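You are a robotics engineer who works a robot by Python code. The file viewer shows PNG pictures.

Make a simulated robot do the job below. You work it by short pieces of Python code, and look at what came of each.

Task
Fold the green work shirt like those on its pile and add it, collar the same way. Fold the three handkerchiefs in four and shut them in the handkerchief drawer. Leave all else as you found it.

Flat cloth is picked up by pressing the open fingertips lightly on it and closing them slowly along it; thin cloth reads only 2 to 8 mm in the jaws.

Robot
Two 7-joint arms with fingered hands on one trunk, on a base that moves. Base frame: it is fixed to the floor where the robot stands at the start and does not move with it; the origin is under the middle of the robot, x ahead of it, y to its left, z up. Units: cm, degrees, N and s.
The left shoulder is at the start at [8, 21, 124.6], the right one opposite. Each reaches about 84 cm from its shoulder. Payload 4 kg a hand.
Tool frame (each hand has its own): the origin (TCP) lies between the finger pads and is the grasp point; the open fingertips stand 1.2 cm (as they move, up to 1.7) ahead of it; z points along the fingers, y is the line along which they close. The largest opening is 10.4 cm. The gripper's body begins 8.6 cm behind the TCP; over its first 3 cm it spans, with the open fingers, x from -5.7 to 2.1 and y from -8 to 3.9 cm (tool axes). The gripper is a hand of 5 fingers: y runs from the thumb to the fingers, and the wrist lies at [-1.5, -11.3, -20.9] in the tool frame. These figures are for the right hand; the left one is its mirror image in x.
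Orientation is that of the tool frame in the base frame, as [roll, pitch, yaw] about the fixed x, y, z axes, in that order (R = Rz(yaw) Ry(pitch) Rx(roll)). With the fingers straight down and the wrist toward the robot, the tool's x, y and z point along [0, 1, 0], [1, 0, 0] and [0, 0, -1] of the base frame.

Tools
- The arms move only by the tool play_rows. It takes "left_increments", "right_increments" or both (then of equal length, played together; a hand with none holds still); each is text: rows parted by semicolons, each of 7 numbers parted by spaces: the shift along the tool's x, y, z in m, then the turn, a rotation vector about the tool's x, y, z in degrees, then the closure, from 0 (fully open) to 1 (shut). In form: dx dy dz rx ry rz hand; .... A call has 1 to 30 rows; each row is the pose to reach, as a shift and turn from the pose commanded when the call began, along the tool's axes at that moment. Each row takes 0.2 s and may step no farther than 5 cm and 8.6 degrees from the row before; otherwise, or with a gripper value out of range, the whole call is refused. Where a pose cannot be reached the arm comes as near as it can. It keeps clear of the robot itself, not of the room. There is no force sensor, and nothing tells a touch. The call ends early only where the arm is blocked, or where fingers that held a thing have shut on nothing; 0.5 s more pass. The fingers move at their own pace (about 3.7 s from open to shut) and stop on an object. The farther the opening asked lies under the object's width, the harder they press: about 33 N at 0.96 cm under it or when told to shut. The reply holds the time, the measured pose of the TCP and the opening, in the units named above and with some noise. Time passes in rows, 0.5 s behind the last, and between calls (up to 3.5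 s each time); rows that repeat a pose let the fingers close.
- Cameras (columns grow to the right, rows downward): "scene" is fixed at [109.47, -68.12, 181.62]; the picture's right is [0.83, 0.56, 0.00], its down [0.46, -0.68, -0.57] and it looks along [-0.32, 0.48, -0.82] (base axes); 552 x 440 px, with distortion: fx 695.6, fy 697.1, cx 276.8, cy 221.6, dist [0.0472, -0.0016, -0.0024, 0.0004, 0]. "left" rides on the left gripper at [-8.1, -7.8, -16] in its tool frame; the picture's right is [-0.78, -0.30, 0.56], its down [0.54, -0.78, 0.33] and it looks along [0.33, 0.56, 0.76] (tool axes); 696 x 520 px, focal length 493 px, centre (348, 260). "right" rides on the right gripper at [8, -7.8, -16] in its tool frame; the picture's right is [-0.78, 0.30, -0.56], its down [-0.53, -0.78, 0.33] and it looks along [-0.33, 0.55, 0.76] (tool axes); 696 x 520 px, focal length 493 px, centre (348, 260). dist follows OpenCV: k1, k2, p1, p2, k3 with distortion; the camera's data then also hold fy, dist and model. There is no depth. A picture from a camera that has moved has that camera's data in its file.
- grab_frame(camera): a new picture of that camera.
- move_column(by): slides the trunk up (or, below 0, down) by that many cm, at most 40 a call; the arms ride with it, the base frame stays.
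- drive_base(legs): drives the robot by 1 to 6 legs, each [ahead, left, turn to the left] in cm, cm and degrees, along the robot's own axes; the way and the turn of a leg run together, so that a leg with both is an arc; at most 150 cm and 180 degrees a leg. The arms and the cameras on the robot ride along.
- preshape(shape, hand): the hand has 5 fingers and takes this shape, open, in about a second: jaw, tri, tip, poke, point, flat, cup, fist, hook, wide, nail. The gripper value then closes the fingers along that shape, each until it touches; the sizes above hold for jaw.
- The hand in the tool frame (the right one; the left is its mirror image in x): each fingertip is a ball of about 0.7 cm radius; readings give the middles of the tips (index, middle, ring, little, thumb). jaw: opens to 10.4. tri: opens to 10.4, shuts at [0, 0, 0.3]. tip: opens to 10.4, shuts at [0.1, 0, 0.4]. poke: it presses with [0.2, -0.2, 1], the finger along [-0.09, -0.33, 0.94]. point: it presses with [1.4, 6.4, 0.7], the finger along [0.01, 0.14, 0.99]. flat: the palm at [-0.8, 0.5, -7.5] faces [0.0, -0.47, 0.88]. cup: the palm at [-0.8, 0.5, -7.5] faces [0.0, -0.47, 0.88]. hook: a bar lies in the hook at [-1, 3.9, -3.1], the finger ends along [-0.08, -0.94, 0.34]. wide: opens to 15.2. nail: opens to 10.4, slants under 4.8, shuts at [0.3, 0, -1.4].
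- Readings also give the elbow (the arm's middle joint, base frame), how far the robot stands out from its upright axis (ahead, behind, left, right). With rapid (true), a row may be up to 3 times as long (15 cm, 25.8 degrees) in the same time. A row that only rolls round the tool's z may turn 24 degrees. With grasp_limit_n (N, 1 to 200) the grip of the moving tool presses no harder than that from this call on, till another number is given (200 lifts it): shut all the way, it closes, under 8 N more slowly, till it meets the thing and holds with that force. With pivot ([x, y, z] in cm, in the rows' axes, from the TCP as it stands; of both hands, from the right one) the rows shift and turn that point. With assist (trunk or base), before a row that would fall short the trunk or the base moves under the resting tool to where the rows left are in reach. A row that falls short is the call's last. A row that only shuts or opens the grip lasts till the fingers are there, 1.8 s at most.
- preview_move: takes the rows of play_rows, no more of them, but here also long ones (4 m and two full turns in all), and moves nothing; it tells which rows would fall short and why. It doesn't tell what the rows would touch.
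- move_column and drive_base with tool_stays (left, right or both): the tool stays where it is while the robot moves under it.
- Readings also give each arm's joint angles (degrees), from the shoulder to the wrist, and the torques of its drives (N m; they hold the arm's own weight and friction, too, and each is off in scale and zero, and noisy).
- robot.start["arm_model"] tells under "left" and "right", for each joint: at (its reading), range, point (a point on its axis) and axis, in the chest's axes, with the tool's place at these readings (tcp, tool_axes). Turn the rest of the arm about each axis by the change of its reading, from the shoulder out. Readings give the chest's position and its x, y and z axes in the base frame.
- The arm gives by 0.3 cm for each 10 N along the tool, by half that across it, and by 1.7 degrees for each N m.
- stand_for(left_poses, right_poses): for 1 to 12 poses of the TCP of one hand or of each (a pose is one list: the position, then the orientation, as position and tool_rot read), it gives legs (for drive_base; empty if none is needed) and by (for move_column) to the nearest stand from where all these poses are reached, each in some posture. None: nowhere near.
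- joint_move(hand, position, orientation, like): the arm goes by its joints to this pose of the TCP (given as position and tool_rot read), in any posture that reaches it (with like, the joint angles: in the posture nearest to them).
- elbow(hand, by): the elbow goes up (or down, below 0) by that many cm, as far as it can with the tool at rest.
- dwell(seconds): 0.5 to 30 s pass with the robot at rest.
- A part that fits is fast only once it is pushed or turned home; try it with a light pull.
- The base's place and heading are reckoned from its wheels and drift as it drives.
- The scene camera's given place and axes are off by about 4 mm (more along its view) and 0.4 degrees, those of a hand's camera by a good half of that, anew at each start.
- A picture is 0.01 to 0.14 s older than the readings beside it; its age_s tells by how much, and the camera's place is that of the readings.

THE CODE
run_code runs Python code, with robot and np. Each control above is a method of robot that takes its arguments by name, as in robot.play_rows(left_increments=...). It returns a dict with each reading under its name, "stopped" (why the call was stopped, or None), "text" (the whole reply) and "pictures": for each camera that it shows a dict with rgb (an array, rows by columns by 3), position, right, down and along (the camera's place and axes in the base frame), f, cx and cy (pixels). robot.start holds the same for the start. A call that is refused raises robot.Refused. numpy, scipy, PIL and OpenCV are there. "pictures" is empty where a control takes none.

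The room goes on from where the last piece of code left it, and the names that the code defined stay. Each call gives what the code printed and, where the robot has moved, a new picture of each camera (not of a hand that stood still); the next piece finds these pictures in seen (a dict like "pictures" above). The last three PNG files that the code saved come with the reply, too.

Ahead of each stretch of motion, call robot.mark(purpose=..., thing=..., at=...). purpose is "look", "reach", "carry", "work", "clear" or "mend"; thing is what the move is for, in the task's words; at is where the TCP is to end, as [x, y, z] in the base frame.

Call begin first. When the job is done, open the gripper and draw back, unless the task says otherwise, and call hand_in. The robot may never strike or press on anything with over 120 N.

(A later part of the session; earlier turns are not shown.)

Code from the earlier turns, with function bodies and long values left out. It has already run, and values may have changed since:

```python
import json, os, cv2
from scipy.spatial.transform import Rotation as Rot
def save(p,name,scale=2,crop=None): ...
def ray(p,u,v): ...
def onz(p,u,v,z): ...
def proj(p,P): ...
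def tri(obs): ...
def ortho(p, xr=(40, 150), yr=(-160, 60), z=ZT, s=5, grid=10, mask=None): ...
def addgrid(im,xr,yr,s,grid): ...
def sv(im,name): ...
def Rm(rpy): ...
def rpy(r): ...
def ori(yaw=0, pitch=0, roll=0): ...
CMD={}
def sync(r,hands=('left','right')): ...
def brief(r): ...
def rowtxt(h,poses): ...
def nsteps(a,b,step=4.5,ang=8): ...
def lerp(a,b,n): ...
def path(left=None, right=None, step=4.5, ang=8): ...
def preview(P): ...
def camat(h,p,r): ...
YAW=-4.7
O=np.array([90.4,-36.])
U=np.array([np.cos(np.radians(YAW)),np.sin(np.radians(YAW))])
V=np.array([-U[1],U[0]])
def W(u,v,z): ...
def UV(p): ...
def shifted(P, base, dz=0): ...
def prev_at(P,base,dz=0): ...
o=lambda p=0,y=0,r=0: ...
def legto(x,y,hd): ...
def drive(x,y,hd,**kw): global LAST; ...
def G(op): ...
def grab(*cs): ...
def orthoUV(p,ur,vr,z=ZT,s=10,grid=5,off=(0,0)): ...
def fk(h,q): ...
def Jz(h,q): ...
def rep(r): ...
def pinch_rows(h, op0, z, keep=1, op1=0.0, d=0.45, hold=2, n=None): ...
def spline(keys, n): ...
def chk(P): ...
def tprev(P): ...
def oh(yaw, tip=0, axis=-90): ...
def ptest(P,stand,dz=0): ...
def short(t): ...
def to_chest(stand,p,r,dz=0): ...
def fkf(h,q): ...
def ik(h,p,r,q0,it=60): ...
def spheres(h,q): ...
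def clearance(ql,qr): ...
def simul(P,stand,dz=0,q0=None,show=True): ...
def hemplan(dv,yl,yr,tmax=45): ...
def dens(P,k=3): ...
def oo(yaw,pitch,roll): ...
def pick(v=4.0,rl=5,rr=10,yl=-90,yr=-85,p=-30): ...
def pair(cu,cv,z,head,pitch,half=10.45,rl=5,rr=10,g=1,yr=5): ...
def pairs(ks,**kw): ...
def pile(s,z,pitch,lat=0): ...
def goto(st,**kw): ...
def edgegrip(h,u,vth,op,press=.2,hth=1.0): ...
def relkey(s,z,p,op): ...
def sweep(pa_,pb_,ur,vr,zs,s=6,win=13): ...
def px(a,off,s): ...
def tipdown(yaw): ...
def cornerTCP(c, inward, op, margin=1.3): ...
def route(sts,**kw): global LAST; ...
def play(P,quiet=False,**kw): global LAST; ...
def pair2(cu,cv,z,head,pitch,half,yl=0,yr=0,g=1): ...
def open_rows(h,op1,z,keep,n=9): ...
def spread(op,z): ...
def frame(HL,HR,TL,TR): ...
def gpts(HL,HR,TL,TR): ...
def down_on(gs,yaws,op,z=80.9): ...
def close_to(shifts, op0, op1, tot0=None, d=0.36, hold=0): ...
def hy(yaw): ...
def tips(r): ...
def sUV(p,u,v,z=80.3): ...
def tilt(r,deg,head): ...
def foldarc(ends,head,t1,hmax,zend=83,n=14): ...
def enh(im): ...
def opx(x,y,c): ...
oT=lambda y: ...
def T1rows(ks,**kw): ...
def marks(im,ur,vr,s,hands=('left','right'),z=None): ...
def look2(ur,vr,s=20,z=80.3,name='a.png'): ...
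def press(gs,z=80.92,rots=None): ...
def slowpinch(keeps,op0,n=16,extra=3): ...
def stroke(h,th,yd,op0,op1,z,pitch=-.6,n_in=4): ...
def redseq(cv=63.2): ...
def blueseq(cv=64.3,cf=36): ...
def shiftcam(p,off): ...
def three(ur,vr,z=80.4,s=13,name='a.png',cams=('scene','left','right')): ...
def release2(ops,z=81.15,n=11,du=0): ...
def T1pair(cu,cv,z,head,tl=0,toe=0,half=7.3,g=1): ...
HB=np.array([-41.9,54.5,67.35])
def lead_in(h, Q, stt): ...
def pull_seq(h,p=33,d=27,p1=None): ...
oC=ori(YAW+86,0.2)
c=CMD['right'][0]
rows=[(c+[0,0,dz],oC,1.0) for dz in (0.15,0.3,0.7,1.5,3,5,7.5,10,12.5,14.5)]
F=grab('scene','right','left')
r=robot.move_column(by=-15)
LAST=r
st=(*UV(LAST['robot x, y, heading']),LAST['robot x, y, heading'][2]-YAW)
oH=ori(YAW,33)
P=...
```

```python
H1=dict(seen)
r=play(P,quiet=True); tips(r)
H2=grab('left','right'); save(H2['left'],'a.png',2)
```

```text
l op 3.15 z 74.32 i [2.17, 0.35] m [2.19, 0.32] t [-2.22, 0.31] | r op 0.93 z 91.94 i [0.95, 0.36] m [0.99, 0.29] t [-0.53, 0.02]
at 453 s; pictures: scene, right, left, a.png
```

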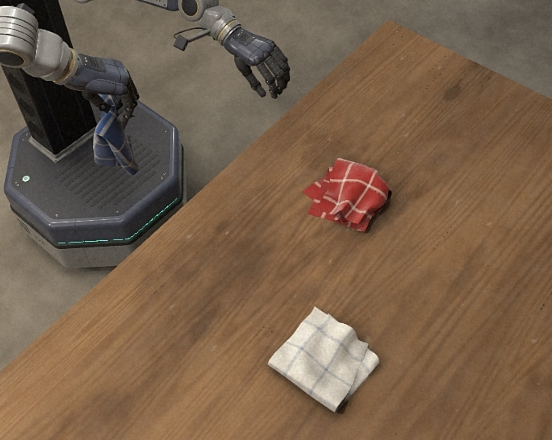

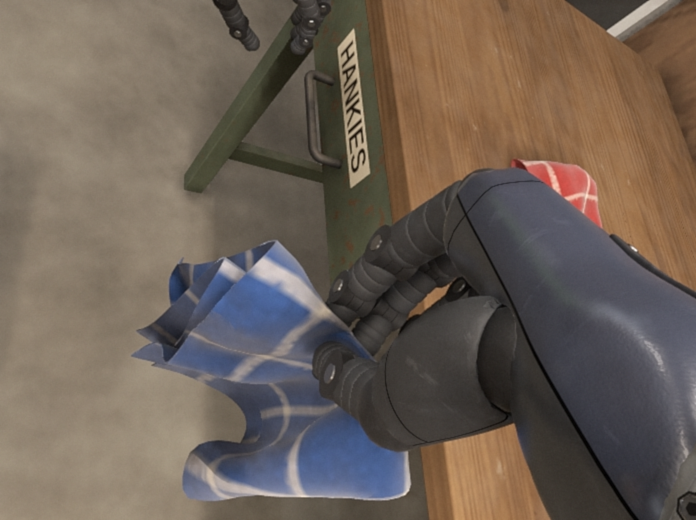

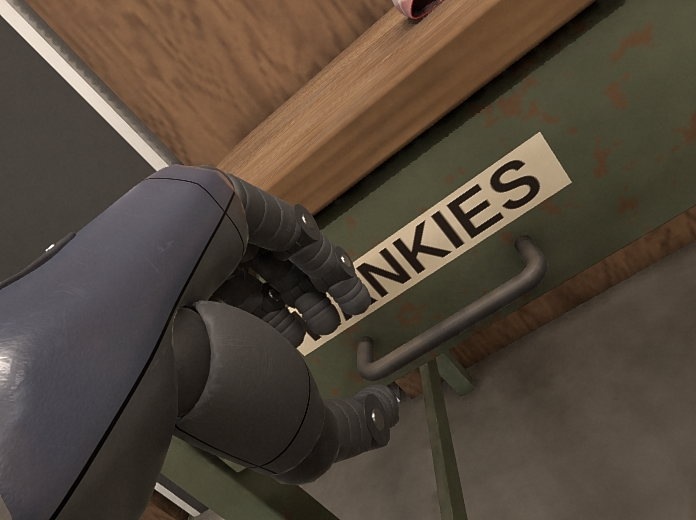

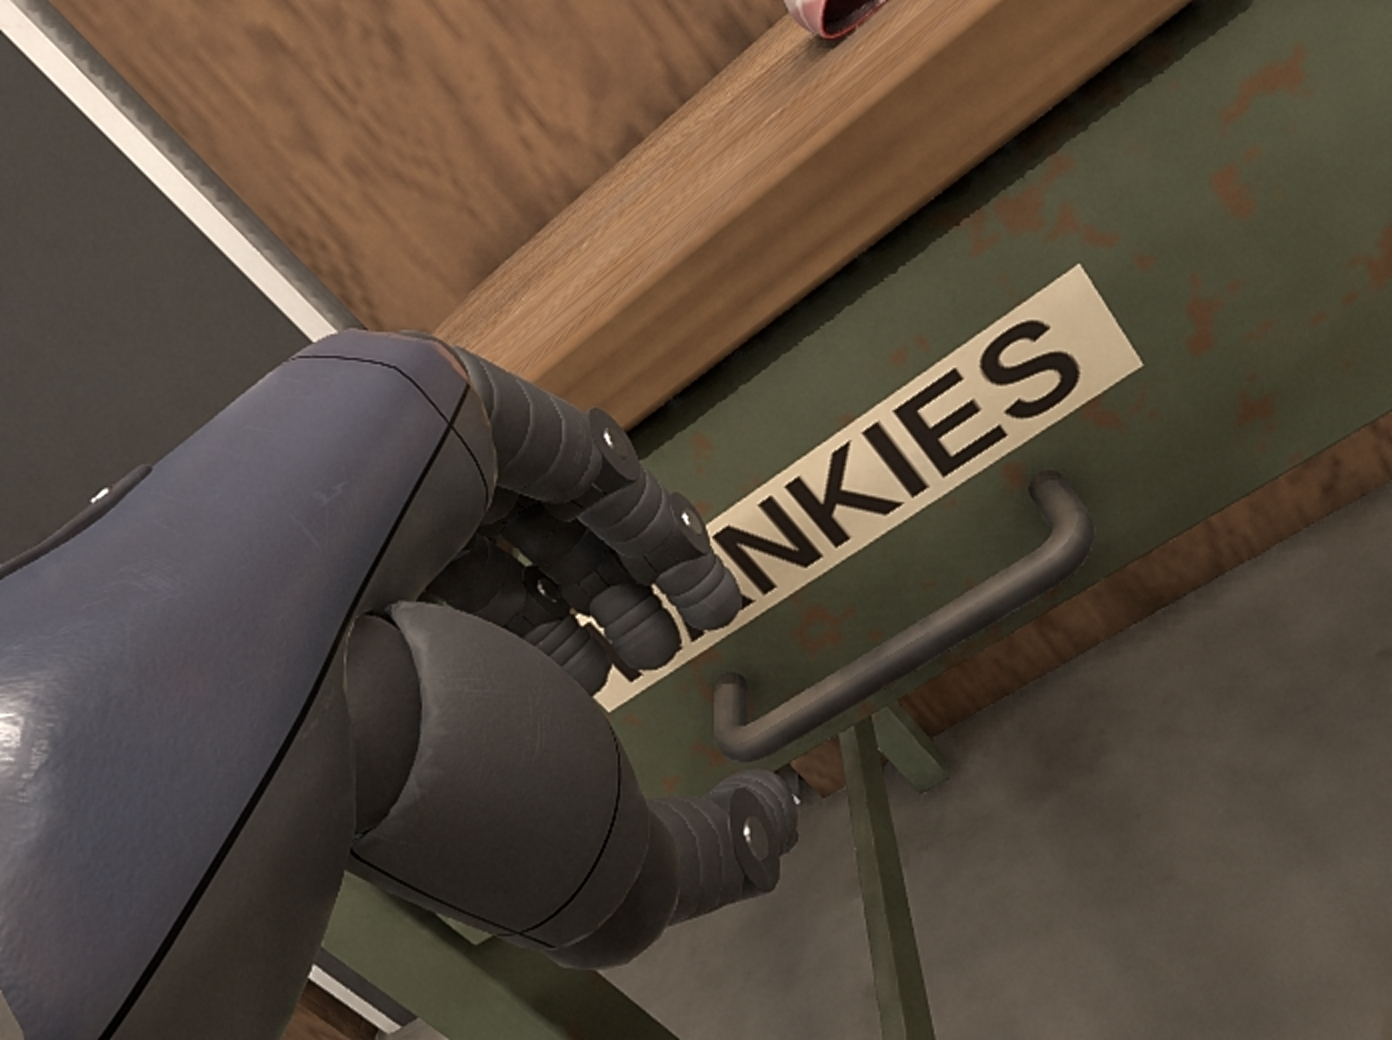

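```python
L,R_=H2['left'],H2['right']
pts={}
for nm,obs in [('bendL',[(L,368,371),(R_,309,76),(H1['left'],424,100)]),('bendR',[(L,538,268),(R_,316,155)]),('footL',[(L,365,342),(R_,333,82),(H1['left'],403,95)]),('footR',[(L,523,241),(R_,340,164)]),
               ('label TR',[(L,540,132),(R_,370,172)]),('label BR',[(L,571,182),(R_,351,187)]),('label BL',[(L,305,355),(R_,337,46),(H1['left'],363,114)])]:
    X,e=tri(obs); pts[nm]=X; print(nm,UV(X),X[2],e)
def onU(p,x,y,u):
    o,d=ray(p,x,y); t=(u-(o[:2]-O)@U)/(d[:2]@U); X=o+t*d; return UV(X),round(X[2],2)
print('bench top edge',UV(onz(L,400,60,80.05)),UV(onz(R_,397,130,80.05)),UV(onz(R_,435,500,80.05)))
ue=UV(onz(R_,397,130,80.05))[0]; print('slab bottom',onU(L,450,110,ue))
uf=UV(pts['label BR'])[0]; print('front bottom',onU(L,600,258,uf),'front left bottom corner',onU(H1['left'],329,232,uf))
sv(np.hstack([cv2.resize(R_['rgb'][0:260,260:460],None,fx=3,fy=3,interpolation=cv2.INTER_CUBIC)]),'a.png')
```

```text
bendL [-42.52  59.31] 67.39 [0.24 0.32 0.09]
bendR [-42.51  47.61] 67.76 [0.07 0.07]
footL [-39.27  59.66] 67.41 [0.17 0.12 0.07]
footR [-39.18  47.54] 67.66 [0.12 0.12]
label TR [-39.09  43.62] 72.82 [0.04 0.04]
label BR [-39.07  43.65] 69.26 [0.06 0.06]
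label BL [-39.58  63.59] 69.35 [0.07 0.13 0.12]
bench top edge [-35.75  47.44] [-41.39  43.47] [-41.93  12.77]
slab bottom (array([-41.39,  46.73]), np.float64(77.36))
front bottom (array([-39.07,  44.57]), np.float64(63.91)) front left bottom corner (array([-39.07,  74.04]), np.float64(63.2))
at 453 s; pictures: a.png
```

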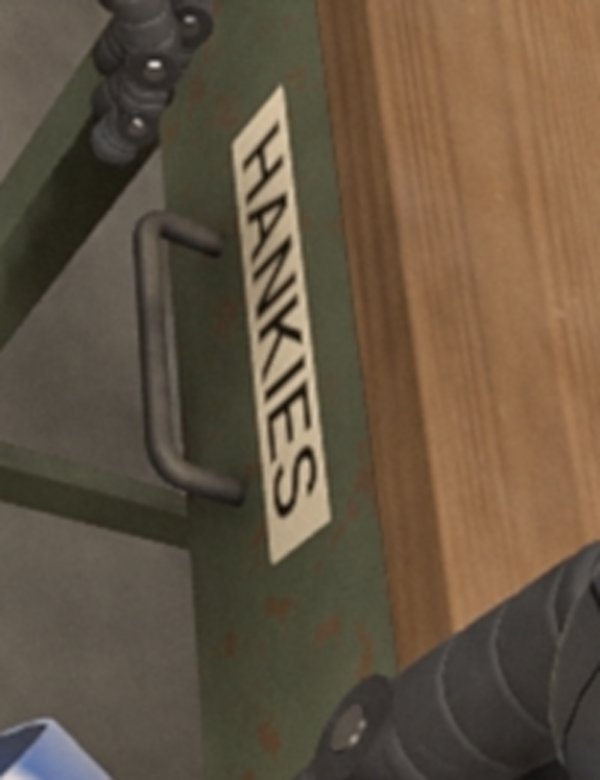

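```python
z=67.5
for _ in range(6):
    u=UV(onz(R_,310.5,115,z))[0]; z=onU(L,455,322,u)[1]
print(u,z)
HB=np.array([u,52.4,z]); zt=oH.apply([0,0,1]); pH=W(*HB)+0.35*zt
P=path(left=[(pH-4.5*zt,oH,G(2.7)),(pH-2*zt,oH,G(2.7)),(pH,oH,G(2.7))],step=1.6)
P['left']+=[(pH,oH,G(2.7))]
Q={'left':P['left']+[(pH-np.r_[U*x,0],ori(YAW,33-x*.4),1.0) for x in np.linspace(2,30,12)]}
print(tprev(Q))
r=play(P,quiet=True); tips(r); print(UV(r['left_position']),r['left_position'][2],UV(pH),pH[2])
```

```text
-43.23 68.02
left hand would fall short: row 5, 6, 7, 8, 9, 10, 11, 17 (row 5: joint 1 at its end (1 is at the shoulder); short by 0.5 cm and 0.0 degrees; another posture of the arm reaches the last pose; with assist the robot looks for a place from which the rows are in reach)
False
!! off left 4.91
STOPPED: None | chest axes: [[0.9957, -0.0922, -0.0023], [0.0922, 0.9957, 0.001], [0.0022, -0.0012, 1.0]]
t 455.3 stopped None base [-11.93, 11.68, -5.2] chest [-11.88, 11.69, 109.35]
  left [48.93, 20.22, 71.68] [146.8, -0.1, 85.3] open 2.82 q [106.3, -27.0, -91.2, 86.6, 8.9, -21.5, -38.4] elb [-1.6, 18.3, 82.6]
  right [35.18, -11.4, 91.89] [179.9, 0.1, 150.2] open 0.93 q [56.0, 78.1, -70.6, 92.2, 97.8, -77.8, -32.1] elb [6.3, -36.4, 102.5]
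l op 2.82 z 71.68 i [2.03, 0.4] m [2.08, 0.51] t [-2.0, 0.28] | r op 0.93 z 91.89 i [0.95, 0.36] m [0.99, 0.29] t [-0.53, 0.02]
[-45.94  52.63] 71.68 [-43.04  52.4 ] 67.7264653012191
at 455 s; pictures: scene, left
```

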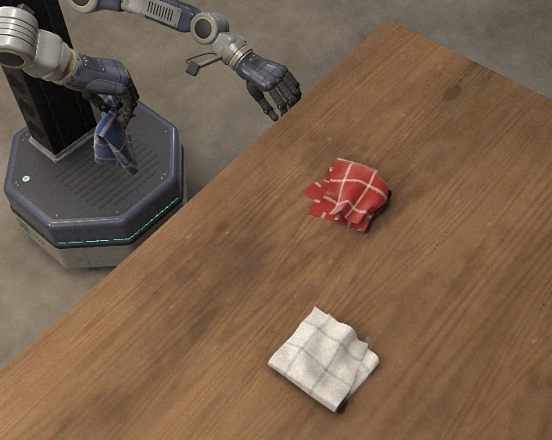

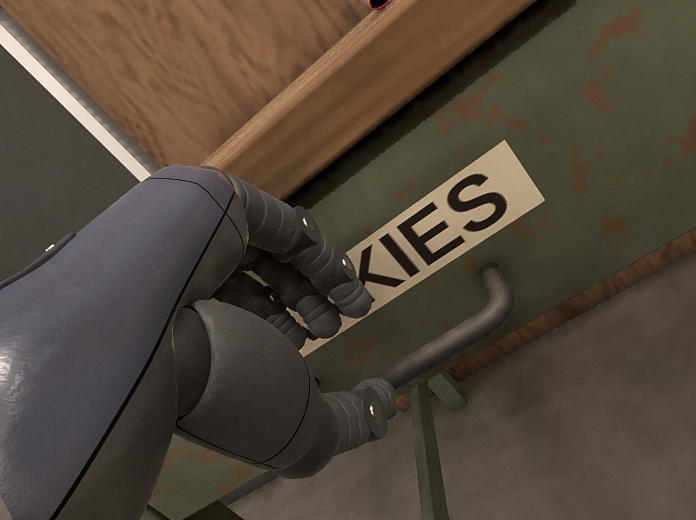

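```python
H3=grab('left')['left']
def plane(p,a,b):
    o,d1=ray(p,*a); _,d2=ray(p,*b); n=np.cross(d1,d2); n/=np.linalg.norm(n); return o,n
pl=[plane(H3,(400,375),(480,325)),plane(L,(395,361),(510,291)),plane(H1['left'],(440,84),(500,14)),plane(R_,(308.5,95),(312,140))]
A=np.array([[n[:2]@U,n[2]] for o,n in pl]); b=np.array([n@o-n[:2]@(O+53.5*V) for o,n in pl])
sol=np.linalg.lstsq(A,b,rcond=None)[0]; print(sol,A@sol-b)
save(H3,'a.png',3,(330,220,560,450))
import re
for by in (6,10,14):
    pass
q=np.array(LAST['left_joint angles'],float)
def selfmotion(h,q,p,r_,dq1,stt,dz):
    q=q.copy(); out=[]
    for _ in range(60):
        tcp,TA,ax,pt=fkf(h,q); J=np.r_[np.cross(ax,tcp-pt).T,30*ax.T]; n=np.linalg.svd(J)[2][-1]
        t=q+n*2; e0=fkf(h,q)[3][3][2]; e1=fkf(h,t)[3][3][2]
        q=q+n*2*(1 if e1>e0 else -1); q,e=ik(h,*to_chest(stt,p,r_,dz),q,20); out.append((q.round(),fkf(h,q)[3][3].round(1),round(e,2)))
    return out
for x in selfmotion('left',q,CMD['left'][0],CMD['left'][1],0,st,-15)[::6]: print(x)
print(LAST['left_elbow'],fkf('left',q)[3][3])
```

```text
[-43.17773096  67.78489437] [-0.0405068   0.0406079  -0.00158792  0.00158643]
(array([105., -27., -90.,  86.,  10., -21., -40.]), array([  9.5,   7.3, -26.6]), np.float64(0.17))
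(array([105., -31., -86.,  86.,  14., -22., -49.]), array([  9.9,   5.7, -25.7]), np.float64(0.41))
(array([105., -33., -84.,  86.,  18., -22., -55.]), array([ 10.2,   4.6, -25. ]), np.float64(0.81))
(array([105., -34., -83.,  86.,  19., -23., -58.]), array([ 10.3,   4. , -24.6]), np.float64(1.07))
(array([105., -35., -83.,  86.,  20., -23., -59.]), array([ 10.4,   3.8, -24.5]), np.float64(1.18))
(array([105., -35., -82.,  86.,  20., -23., -60.]), array([ 10.4,   3.8, -24.4]), np.float64(1.21))
(array([105., -35., -82.,  86.,  20., -23., -60.]), array([ 10.4,   3.7, -24.4]), np.float64(1.22))
(array([105., -35., -82.,  86.,  20., -23., -60.]), array([ 10.4,   3.7, -24.4]), np.float64(1.23))
(array([105., -35., -82.,  86.,  20., -23., -60.]), array([ 10.4,   3.7, -24.4]), np.float64(1.23))
(array([105., -35., -82.,  86.,  20., -23., -60.]), array([ 10.4,   3.7, -24.4]), np.float64(1.23))
[-1.6, 18.3, 82.6] [  9.73448074   7.46227075 -26.71833957]
at 455 s; pictures: a.png
```

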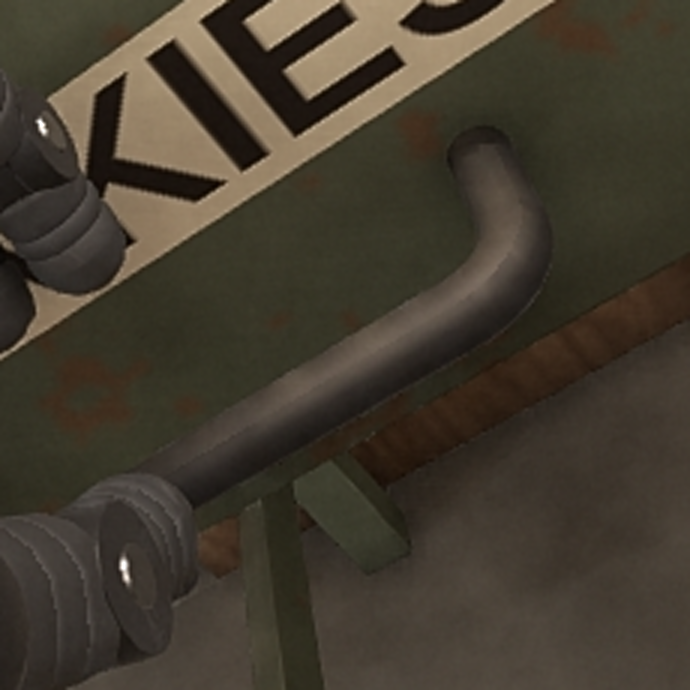

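```python
HB=np.array([-43.15,52.4,67.75]); pH=W(*HB)+0.35*zt
def selfmotion(h,q,p,r_,stt,dz,sg):
    q=q.copy(); out=[]
    for _ in range(80):
        tcp,TA,ax,pt=fkf(h,q); J=np.r_[np.cross(ax,tcp-pt).T,30*ax.T]; n=np.linalg.svd(J)[2][-1]
        e0=fkf(h,q)[3][3][1]; e1=fkf(h,q+n*2)[3][3][1]
        q=q+n*3*(sg if e1>e0 else -sg); q,e=ik(h,*to_chest(stt,p,r_,dz),q,20); out.append((q.round(),fkf(h,q)[3][3].round(1),round(e,2)))
    return out
for x in selfmotion('left',q,CMD['left'][0],CMD['left'][1],st,-15,1)[::8]: print(x)
for dz in (-4,-7,-10):
  for k_ in (0,.5):
    Q={'left':[(CMD['left'][0],oH,.7),(pH-2*zt,oH,.7),(pH,oH,.7)]+[(pH-np.r_[U*x,0],ori(YAW,33-x*k_),1.0) for x in np.linspace(2,30,15)]}
    print(dz,k_,short(ptest(Q,st,dz)))
```

```text
(array([105., -26., -91.,  86.,   7., -21., -36.]), array([  9.3,   8. , -27. ]), np.float64(0.19))
(array([105., -21., -97.,  86.,   0., -20., -23.]), array([  8.7,  10.3, -28. ]), np.float64(1.02))
(array([105., -21., -98.,  86.,  -1., -20., -21.]), array([  8.6,  10.6, -28.2]), np.float64(1.25))
(array([105., -21., -98.,  86.,  -1., -20., -21.]), array([  8.6,  10.6, -28.2]), np.float64(1.26))
(array([105., -21., -98.,  86.,  -1., -20., -21.]), array([  8.6,  10.6, -28.2]), np.float64(1.26))
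(array([105., -21., -98.,  86.,  -1., -20., -21.]), array([  8.6,  10.6, -28.2]), np.float64(1.26))
(array([105., -21., -98.,  86.,  -1., -20., -21.]), array([  8.6,  10.6, -28.2]), np.float64(1.26))
(array([105., -21., -98.,  86.,  -1., -20., -21.]), array([  8.6,  10.6, -28.2]), np.float64(1.26))
(array([105., -21., -98.,  86.,  -1., -20., -21.]), array([  8.6,  10.6, -28.2]), np.float64(1.26))
(array([105., -21., -98.,  86.,  -1., -20., -21.]), array([  8.6,  10.6, -28.2]), np.float64(1.26))
-4 0 [('left hand', 'row 1, 2, 3, 4, 11, 12, 13, 14, 15, 16, 17, 18', 'joint 1 at its end (1 is at the shoulder)', 'short by 1.1 cm and 0.0')]
-4 0.5 [('left hand', 'row 1, 2, 3, 4, 11, 17, 18', 'joint 1 at its end (1 is at the shoulder)', 'short by 1.1 cm and 0.0')]
-7 0 [('left hand', 'row 1, 2, 3, 4, 11, 16, 17, 18', 'joint 1 at its end (1 is at the shoulder)', 'short by 3.6 cm and 0.0')]
-7 0.5 [('left hand', 'row 1, 2, 3, 4, 12, 16, 17, 18', 'joint 1 at its end (1 is at the shoulder)', 'short by 3.6 cm and 0.0')]
-10 0 [('left hand', 'row 1, 2, 3, 4, 11', 'joint 1 at its end (1 is at the shoulder)', 'short by 6.9 cm and 0.0')]
-10 0.5 [('left hand', 'row 1, 2, 3, 4, 12, 15, 16, 17, 18', 'joint 1 at its end (1 is at the shoulder)', 'short by 6.9 cm and 0.0')]
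at 455 s; pictures: scene
```

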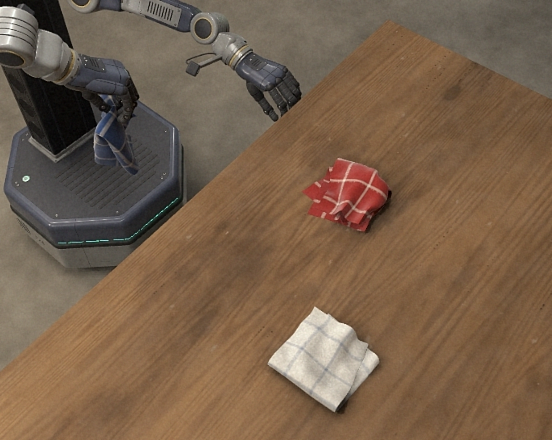

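```python
def fk_base(h,q,stt,dz):
    tcp,TA,ax,pt=fkf(h,q); b=W(stt[0],stt[1],124.55+dz); Rz=Rot.from_euler('z',YAW+stt[2],degrees=True)
    return Rz.apply(tcp+[0.4,0,0])+b, Rz*Rot.from_matrix(TA)
q0=np.array(LAST['left_joint angles'],float)
p_,r_=fk_base('left',q0,st,-15); print(UV(p_),p_[2])
for tgt in [CMD['left'][0],W(-50,52.5,74)]:
  for seed in ([43,17,-58,73,-26,-17,44],[60,15,-75,85,-25,-25,35],[30,30,-60,85,-40,-40,55]):
    q1,e=ik('left',*to_chest(st,tgt,oH,-15),seed,300); print(q1.round(),round(e,2),fkf('left',q1)[3][3].round())
    print('   ',[(tuple(UV(fk_base('left',q0+(q1-q0)*t,st,-15)[0]).round(1)),round(fk_base('left',q0+(q1-q0)*t,st,-15)[0][2],1)) for t in (.25,.5,.75)])
for stt,dz in [(st,5),(st,10),((st[0]+7,st[1],st[2]),0),((st[0]+7,st[1],st[2]),5)]:
    Q={'left':[(CMD['left'][0],oH,.7),(pH-2*zt,oH,.7),(pH,oH,.7)]+[(pH-np.r_[U*x,0],ori(YAW,33-x*.5),1.0) for x in np.linspace(2,30,15)]}
    print(stt[0],dz,ptest(Q,stt,dz)[:330])
```

```text
[-45.66  52.72] 72.1329987369389
[ 41.  11. -60.  86. -31. -29.  43.] 0.0 [ 10.  26. -30.]
    [((np.float64(-50.5), np.float64(51.5)), np.float64(66.2)), ((np.float64(-52.3), np.float64(52.9)), np.float64(64.0)), ((np.float64(-50.4), np.float64(54.1)), np.float64(65.9))]
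[ 46.  13. -68.  86. -32. -31.  48.] 0.0 [ 11.  27. -29.]
    [((np.float64(-50.2), np.float64(51.4)), np.float64(66.5)), ((np.float64(-52.0), np.float64(52.6)), np.float64(64.3)), ((np.float64(-50.2), np.float64(53.8)), np.float64(66.1))]
[ 45.  13. -66.  86. -31. -30.  47.] 0.01 [ 11.  27. -29.]
    [((np.float64(-50.3), np.float64(51.4)), np.float64(66.4)), ((np.float64(-52.0), np.float64(52.7)), np.float64(64.3)), ((np.float64(-50.2), np.float64(53.9)), np.float64(66.0))]
[ 56.  -1. -68.  98. -24. -30.  24.] 0.0 [  6.  21. -30.]
    [((np.float64(-49.1), np.float64(51.8)), np.float64(69.5)), ((np.float64(-51.0), np.float64(52.1)), np.float64(68.9)), ((np.float64(-51.2), np.float64(52.7)), np.float64(70.4))]
[ 71.  -3. -81.  98. -23. -29.  20.] 0.02 [  5.  20. -30.]
    [((np.float64(-48.2), np.float64(52.1)), np.float64(70.6)), ((np.float64(-49.8), np.float64(52.2)), np.float64(70.4)), ((np.float64(-50.3), np.float64(52.5)), np.float64(71.5))]
[ 58.  -1. -69.  98. -24. -30.  24.] 0.05 [  6.  21. -30.]
    [((np.float64(-49.0), np.float64(51.8)), np.float64(69.6)), ((np.float64(-50.9), np.float64(52.1)), np.float64(69.0)), ((np.float64(-51.1), np.float64(52.6)), np.float64(70.5))]
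-105.89 5 left hand would fall short: row 1, 2, 3, 4, 5, 12 (row 1: joint 1 at its end (1 is at the shoulder); short by 1.3 cm and 0.0 degrees; another posture of the arm reaches the last pose; with assist the robot looks for a place from w
-105.89 10 left hand would fall short: row 1, 2, 3, 4, 5, 14 (row 1: joint 1 at its end (1 is at the shoulder); short by 6.6 cm and 0.0 degrees; another posture of the arm reaches the last pose; with assist the robot looks for a place from w
-98.89 0 every row is in reach
-98.89 5 every row is in reach
at 455 s; pictures: scene
```

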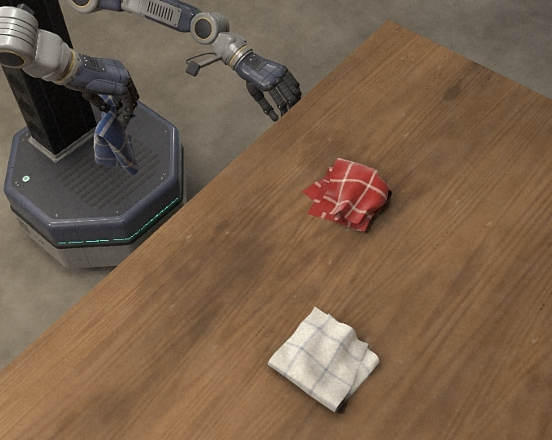

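```python
r=robot.drive_base(legs=[[7,0,0]],tool_stays='both'); LAST=r; sync(r); brief(r)
st=(*UV(LAST['robot x, y, heading']),LAST['robot x, y, heading'][2]-YAW); print(st,{h:(UV(CMD[h][0]),CMD[h][0][2],CMD[h][2]) for h in CMD})
H4=grab('left')['left']; im=H4['rgb'].copy()
for X in [W(-43.18,v,67.78) for v in (49,51,53,55)]+[pts['label TR'],pts['label BR'],pts['footR']]:
    uv,_=proj(H4,X); cv2.circle(im,tuple(uv[0].round().astype(int).tolist()),2,(255,255,0),-1)
save(im,'a.png',3,(330,110,600,450))
```

```text
t 457.3 stopped None base [-4.97, 10.96, -5.4] chest [-4.97, 11.06, 109.47]
  left [48.92, 20.1, 71.76] [146.7, -0.1, 85.2] open 2.88 q [74.8, -25.7, -63.6, 98.7, 11.1, -20.2, -36.3] elb [-1.7, 19.1, 82.8]
  right [35.12, -11.46, 91.93] [179.9, 0.2, 150.1] open 0.93 q [66.1, 75.4, -71.0, 108.2, 97.5, -78.7, -26.0] elb [8.3, -38.4, 101.3]
(np.float64(-98.9), np.float64(38.99), -0.7000000000000002) {'left': (array([-45.94,  52.51]), np.float64(71.76), 0.7403846153846154), 'right': (array([-57.1 ,  19.93]), np.float64(91.93), np.float64(1.0))}
at 457 s; pictures: scene, a.png
```

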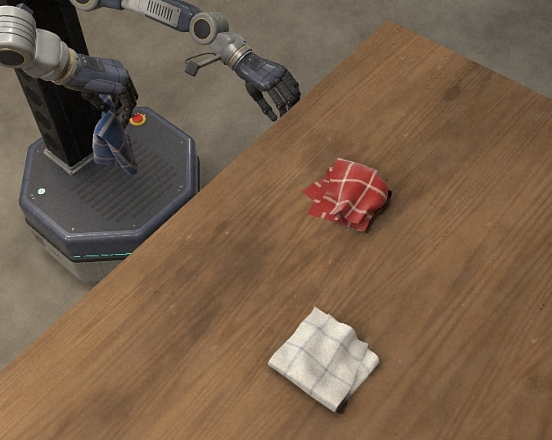

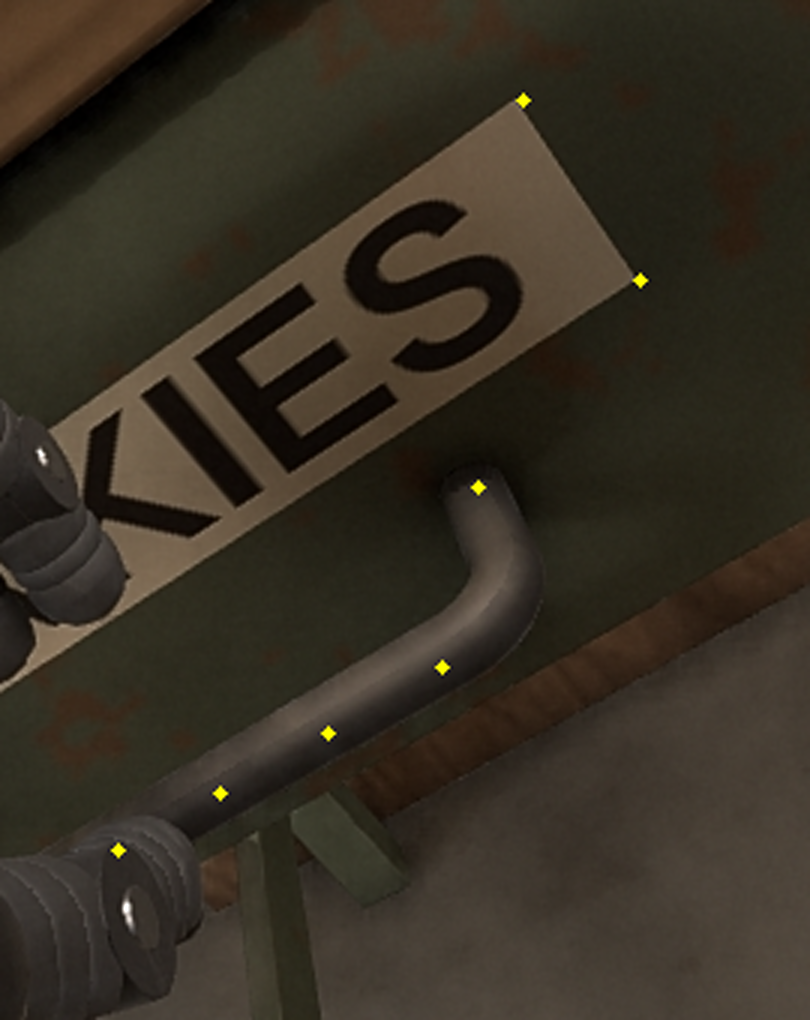

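```python
HB=np.array([-43.0,52.4,67.75]); pH=W(*HB)+0.35*zt
P=path(left=[(pH-2.5*zt,oH,G(2.7)),(pH,oH,G(2.7))],step=1.3)
P['left']+=[(pH,oH,G(1.8)),(pH,oH,1.0)]
Q={'left':P['left']+[(pH-np.r_[U*x,0],ori(YAW,33-x*.5),1.0) for x in np.linspace(2,30,15)]}
assert tprev(Q)
r=play(P,quiet=True,grasp_limit_n=30); tips(r); print(UV(r['left_position']),r['left_position'][2],UV(pH),pH[2],r['left_joint torques'])
```

```text
l op 0.45 z 66.96 i [0.85, 0.29] m [0.72, 0.31] t [-0.6, 0.13] | r op 0.93 z 91.85 i [0.95, 0.36] m [0.99, 0.29] t [-0.53, 0.02]
[-42.61  52.64] 66.96 [-42.81  52.4 ] 67.4564653012191 [-1.65, -4.47, -2.74, 9.42, 0.47, 0.94, 0.26]
at 461 s; pictures: scene, left
```

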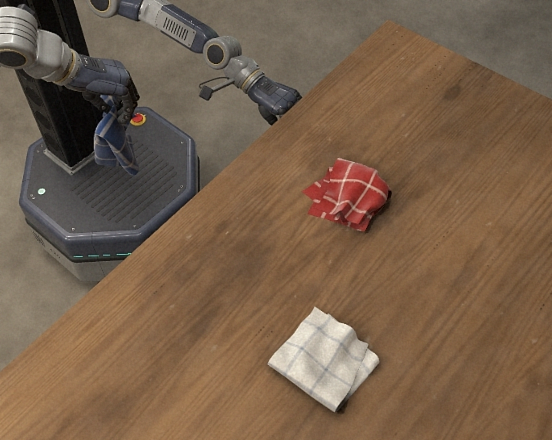

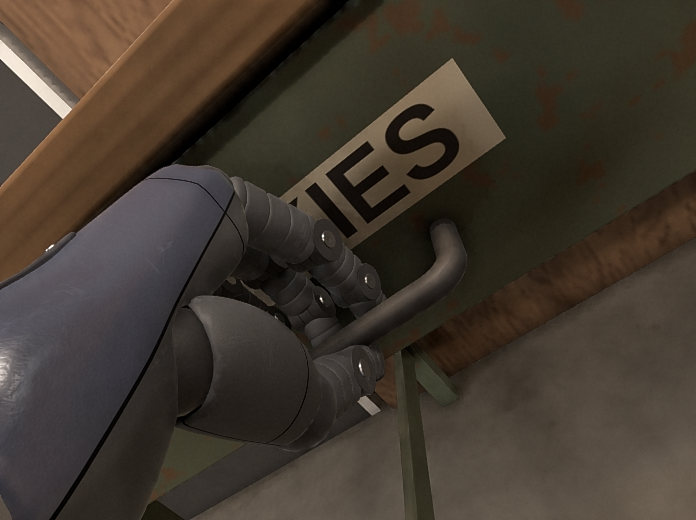

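```python
robot.mark(purpose='work',thing='handkerchief drawer, pull open',at=W(HB[0]-24,HB[1],67).round(1).tolist())
def hpose(x,g=1.0):
    r_=ori(YAW,33-x*.4); return (W(HB[0]-x,52.6,67.75)+0.75*r_.apply([0,0,1]),r_,g)
xs=[0.3,1,2,3.5,5.5,8,10.5,13,15.5,18,20,21.7,23,24]
P={'left':[hpose(x) for x in xs]}; assert tprev(P)
r=play(P,quiet=True); tips(r); print(UV(r['left_position']),r['left_position'][2],r['left_joint torques'])
F=grab('scene','left','right'); sv(F['right']['rgb'],'a.png')
```

```text
l op 0.45 z 66.83 i [1.01, 0.3] m [0.83, 0.34] t [-0.47, 0.06] | r op 0.93 z 91.84 i [0.95, 0.36] m [0.99, 0.29] t [-0.53, 0.02]
[-66.27  52.23] 66.83 [2.71, -6.52, 4.57, 8.28, -0.17, 0.41, 0.25]
at 465 s; pictures: scene, left, a.png
```

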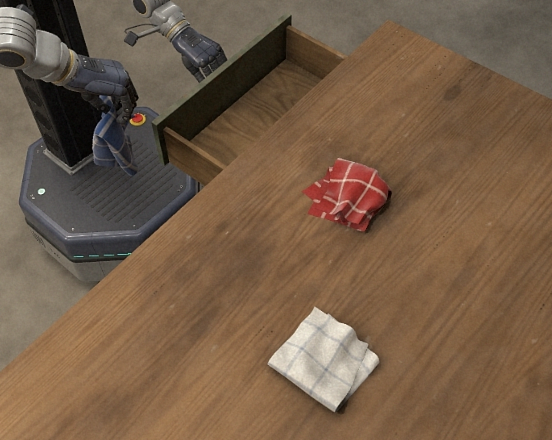

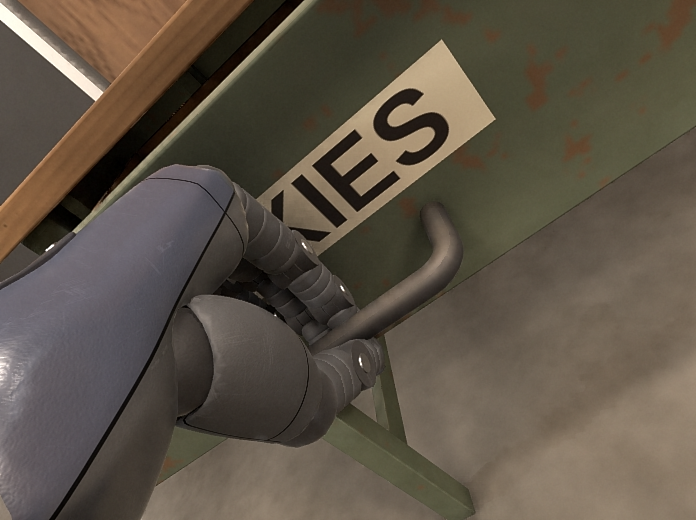

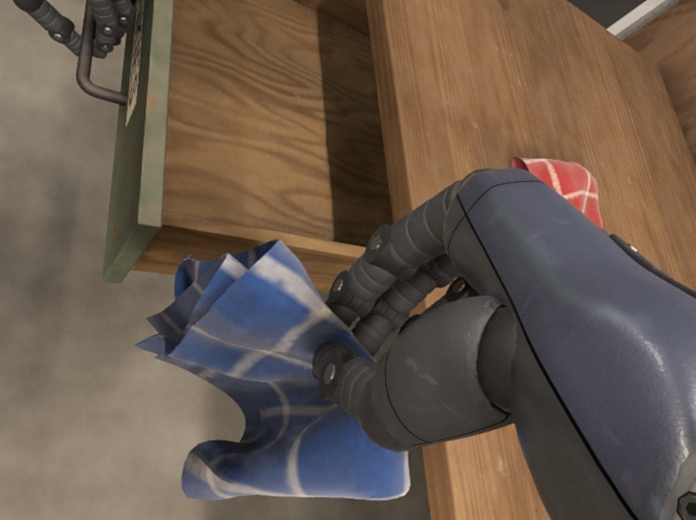

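```python
save(F['scene'],'a.png',6,(140,5,360,195)); save(F['right'],'b.png',3,(60,0,420,300))
print('panel corner outer top',onU(F['right'],138,224,-62.9),'outer bottom',onU(F['right'],103,281,-62.9))
```

```text
panel corner outer top (array([-62.9 ,  28.42]), np.float64(81.57)) outer bottom (array([-62.9 ,  28.51]), np.float64(70.92))
at 465 s; pictures: a.png, b.png
```

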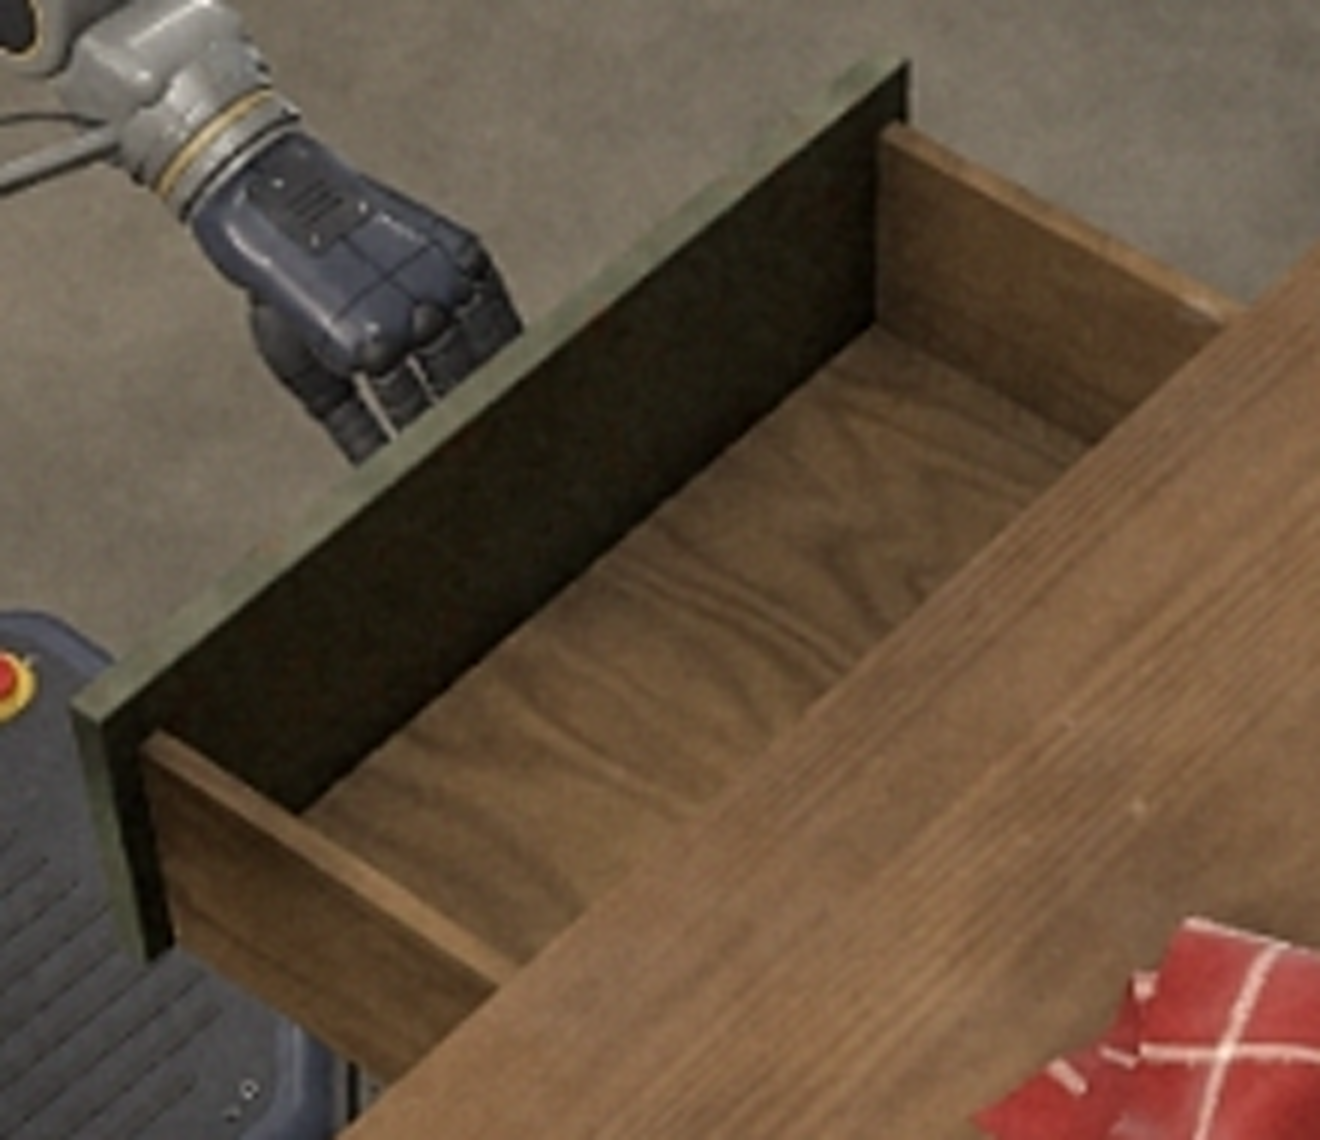

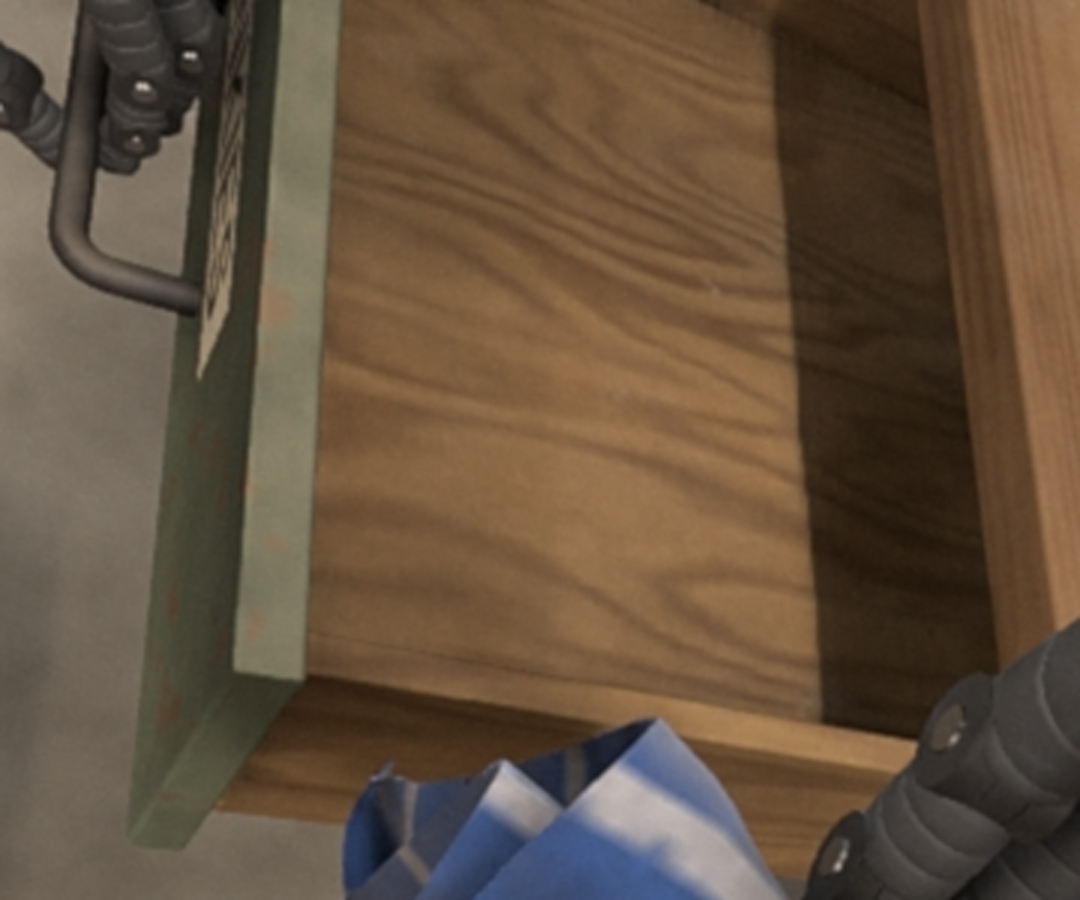

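```python
OFF=np.array([-3.5,1.1]); Sc=shiftcam(F['scene'],OFF); R_=F['right']
sp=lambda x,y:(140+x/6-.42,5+y/6-.42); rp=lambda x,y:(60+x/3-.33,y/3-.33)
for nm,a,b in [('outer top',(73,707),(235,669)),('inner top',(102,724),(303,681)),('inner bottom',(146,962),(182,849))]:
    X,e=tri([(Sc,*sp(*a)),(R_,*rp(*b))]); print(nm,UV(X),X[2],e)
ui=UV(tri([(Sc,*sp(102,724)),(R_,*rp(303,681))])[0])[0]
for nm,a in [('left top of panel',(908,62)),('left wall top inner',(880,130)),('left wall top outer',(897,122)),('left floor corner',(876,322)),('right wall top outer',(141,745)),('right wall top inner',(160,732)),('right wall bottom',(175,943)),('floor line',(300,814)),('floor line2',(600,562))]:
    print(nm,onU(Sc,*sp(*a),ui))
```

```text
outer top [-62.17  30.52] 77.64 [0.14 0.14]
inner top [-60.79  30.5 ] 77.73 [0.16 0.16]
inner bottom [-60.87  30.42] 65.48 [0.04 0.04]
left top of panel (array([-60.79,  74.5 ]), np.float64(77.44))
left wall top inner (array([-60.79,  72.82]), np.float64(75.33))
left wall top outer (array([-60.79,  73.88]), np.float64(75.03))
left floor corner (array([-60.79,  72.73]), np.float64(65.84))
right wall top outer (array([-60.79,  32.09]), np.float64(75.55))
right wall top inner (array([-60.79,  33.  ]), np.float64(75.42))
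right wall bottom (array([-60.79,  31.86]), np.float64(65.31))
floor line (array([-60.79,  38.64]), np.float64(66.3))
floor line2 (array([-60.79,  55.57]), np.float64(65.88))
at 465 s; pictures: none, as the robot has not moved
```

```python
OFF=np.array([-3.4,2.1])
P={'left':[hpose(x) for x in (25,26,27,28,29,30,31,32)]}; print(tprev(P))
x=24
for xs in ((24.8,25.7,26.6),(27.4,28.2,29),(29.8,30.6,31.4)):
    r=play({'left':[hpose(x) for x in xs]},quiet=True,grasp_limit_n=15)
    lag=UV(r['left_position'])[0]-UV(hpose(xs[-1])[0])[0]; print(xs[-1],'lag',round(lag,2),r['left_opening'],r['left_joint torques'],r['left_fingertips'][0])
    x=xs[-1]
    if lag>0.75 or r['stopped'] or r['left_opening']>0.8: break
```

```text
True
26.6 lag 0.43 0.48 [1.41, -8.28, 2.58, 6.92, -0.11, 0.31, 0.1] [-0.6, 1.12, 0.44]
29 lag 0.42 0.54 [0.98, -8.76, 2.39, 6.6, -0.06, 0.11, 0.09] [-0.55, 1.16, 0.45]
31.4 lag 0.45 0.54 [0.46, -9.32, 2.53, 6.15, 0.14, 0.31, 0.15] [-0.69, 1.23, 0.4]
at 469 s; pictures: scene, left
```

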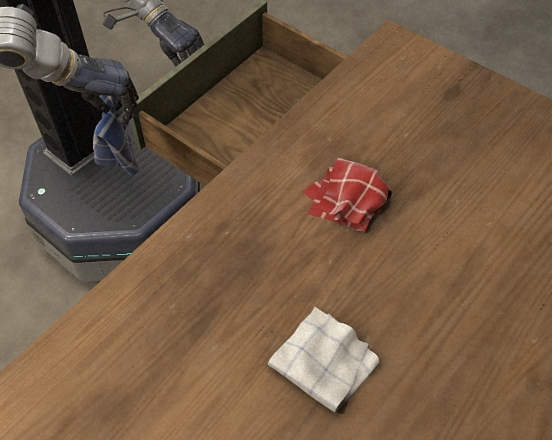

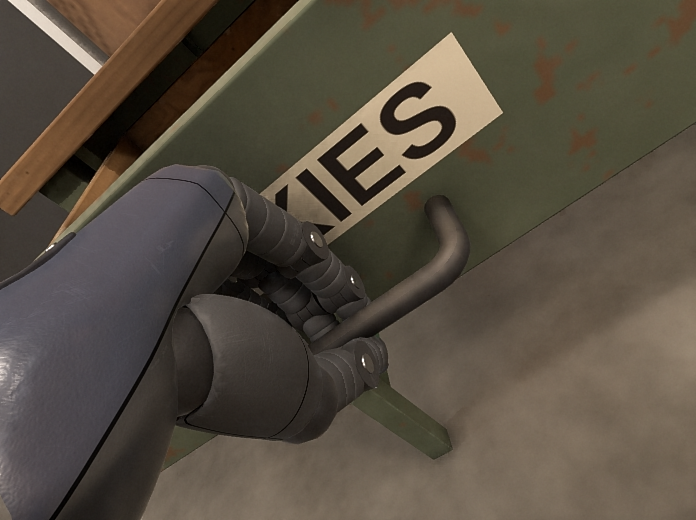

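```python
pL,rL,_=CMD['left']; zt2=rL.apply([0,0,1])
rel=[(pL,rL,G(1.2)),(pL,rL,G(2.1)),(pL,rL,G(2.1)),(pL-1.5*zt2,rL,G(2.1)),(pL-4*zt2,rL,G(2.1))]
print(LAST['left_joint angles'],LAST['right_joint angles'])
UB=-50.0
def lay(yaw,p_end,v0=40.5,v1=55.5,u=UB,zf=65.2,n=14):
    k=spline([(v0,zf+15,0),(v0+.17*(v1-v0),zf+11.8,0),(v0+.45*(v1-v0),zf+8.3,.3),(v0+.75*(v1-v0),zf+4.8,.7),(v1,zf+2.3,1)],n)
    return [(W(u,v,z),ori(YAW+yaw,p_end*t),1.0) for v,z,t in k]
oldL=tuple(CMD['left']); CMD['left']=list(rel[-1])
PA=path(left=[(W(-76,60,82),ori(YAW-10,12),G(2.5)),(W(-68,74,91),ori(YAW-45,0),G(4)),(W(-60,82,93),ori(YAW-75,0),G(5))],right=[(W(-55,27,92),ori(YAW+72,0),1.0),(W(-51.5,37,90),ori(YAW+84,0),1.0),(W(UB,40.5,81.5),ori(YAW+88,0),1.0)],step=3)
CMD['left']=list(oldL)
PA={'left':rel+PA['left'],'right':[tuple(CMD['right'])]*len(rel)+PA['right']}
chk(PA); print(tprev(PA))
for pe in (-25,-15):
    ly=lay(88,pe); Q={'left':PA['left'][::2]+[PA['left'][-1]]*len(ly),'right':PA['right'][::2]+ly}; print(pe,tprev(Q))
res=simul({h:PA[h][::3]+[PA[h][-1]] for h in PA},st,dz=-15,show=True)
```

```text
[15.0, -63.3, -13.8, 117.6, -8.3, 1.6, -7.0] [66.0, 75.4, -71.1, 108.2, 97.5, -78.7, -26.0]
left max step 2.87 max turn 7.5 min z 67.05
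right max step 2.33 max turn 1.71 min z 81.5
left hand would fall short: row 8, 9, 10, 11, 12, 13, 14, 15, 16, 17, 18, 19, 20, 21 (row 8: joint 1, 2 at its end (1 is at the shoulder); short by 1.1 cm and 1.0 degrees; another posture of the arm reaches the last pose; with assist the robot looks for a place from which the rows are in reach)
False
left hand would fall short: row 5, 6, 7, 8, 9, 10, 11, 12, 13, 14, 15, 16, 17, 18, 19, 20, 21, 22, 23, 24, 25 (row 5: joint 1, 2 at its end (1 is at the shoulder); short by 3.7 cm and 4.0 degrees; another posture of the arm reaches the last pose; with assist the robot looks for a place from which the rows are in reach)
-25 False
left hand would fall short: row 5, 6, 7, 8, 9, 10, 11, 12, 13, 14, 15, 16, 17, 18, 19, 20, 21, 22, 23, 24, 25 (row 5: joint 1, 2 at its end (1 is at the shoulder); short by 3.7 cm and 4.0 degrees; another posture of the arm reaches the last pose; with assist the robot looks for a place from which the rows are in reach)
-15 False
0 {'left': (np.float64(0.6), [14, -64, -13, 118, -7, 3, -7], [-19.0, 15.0, -11.0]), 'right': (np.float64(0.0), [66, 75, -71, 109, 97, -79, -26], [18.0, -48.0, -8.0])} (np.float64(31.4), 'upper', 'upper')
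1 {'left': (np.float64(3.3), [14, -64, -13, 121, -5, 3, -10], [-19.0, 15.0, -11.0]), 'right': (np.float64(0.0), [66, 75, -71, 109, 97, -79, -26], [18.0, -48.0, -8.0])} (np.float64(31.5), 'upper', 'upper')
2 {'left': (np.float64(12.9), [1, -64, -6, 140, -11, -6, 4], [-20.0, 21.0, -11.0]), 'right': (np.float64(0.0), [61, 76, -72, 107, 97, -77, -25], [20.0, -47.0, -8.0])} (np.float64(28.7), 'cam', 'upper')
3 {'left': (np.float64(6.7), [39, -64, 21, 145, 63, -67, -67], [-13.0, 3.0, -11.0]), 'right': (np.float64(0.0), [52, 77, -72, 103, 96, -76, -24], [24.0, -45.0, -7.0])} (np.float64(23.9), 'upper', 'upper')
4 {'left': (np.float64(10.0), [77, 3, -9, 144, 62, -113, -44], [8.0, 21.0, -30.0]), 'right': (np.float64(0.0), [43, 78, -74, 98, 96, -74, -26], [28.0, -42.0, -7.0])} (np.float64(32.4), 'upper', 'upper')
5 {'left': (np.float64(0.0), [99, 40, -48, 124, 84, -113, -33], [3.0, 39.0, -24.0]), 'right': (np.float64(0.0), [33, 78, -74, 90, 96, -73, -30], [31.0, -39.0, -7.0])} (np.float64(31.3), 'fing', 'fing')
6 {'left': (np.float64(0.0), [87, 58, -47, 98, 94, -113, -53], [8.0, 46.0, -17.0]), 'right': (np.float64(0.0), [27, 74, -78, 84, 93, -69, -36], [32.0, -36.0, -9.0])} (np.float64(32.0), 'fing', 'fing')
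7 {'left': (np.float64(0.0), [80, 71, -54, 77, 101, -113, -73], [11.0, 49.0, -11.0]), 'right': (np.float64(0.0), [23, 70, -80, 78, 92, -66, -41], [33.0, -34.0, -10.0])} (np.float64(32.4), 'upper', 'upper')
at 469 s; pictures: scene
```

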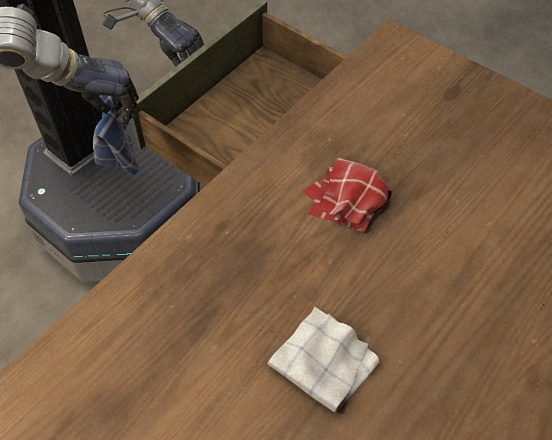

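```python
rel=[(pL,rL,G(1.2)),(pL,rL,G(2.1)),(pL,rL,G(2.1)),(pL-1.2*zt2,rL,G(2.1)),(pL-2.4*zt2+np.r_[V*.5,0],rL,G(2.1)),(pL-3.4*zt2+np.r_[V*1,0],rL,G(2.1))]
print(tprev({'left':rel}))
PR=path(right=[(W(-55,27,92),ori(YAW+72,0),1.0),(W(-51.5,37,90),ori(YAW+84,0),1.0),(W(UB,40.5,81.5),ori(YAW+88,0),1.0)],step=3)
for pe in (-25,-15):
    Q={'right':PR['right']+lay(88,pe)}; print(pe,tprev(Q))
```

```text
True
-25 True
-15 True
at 469 s; pictures: scene
```

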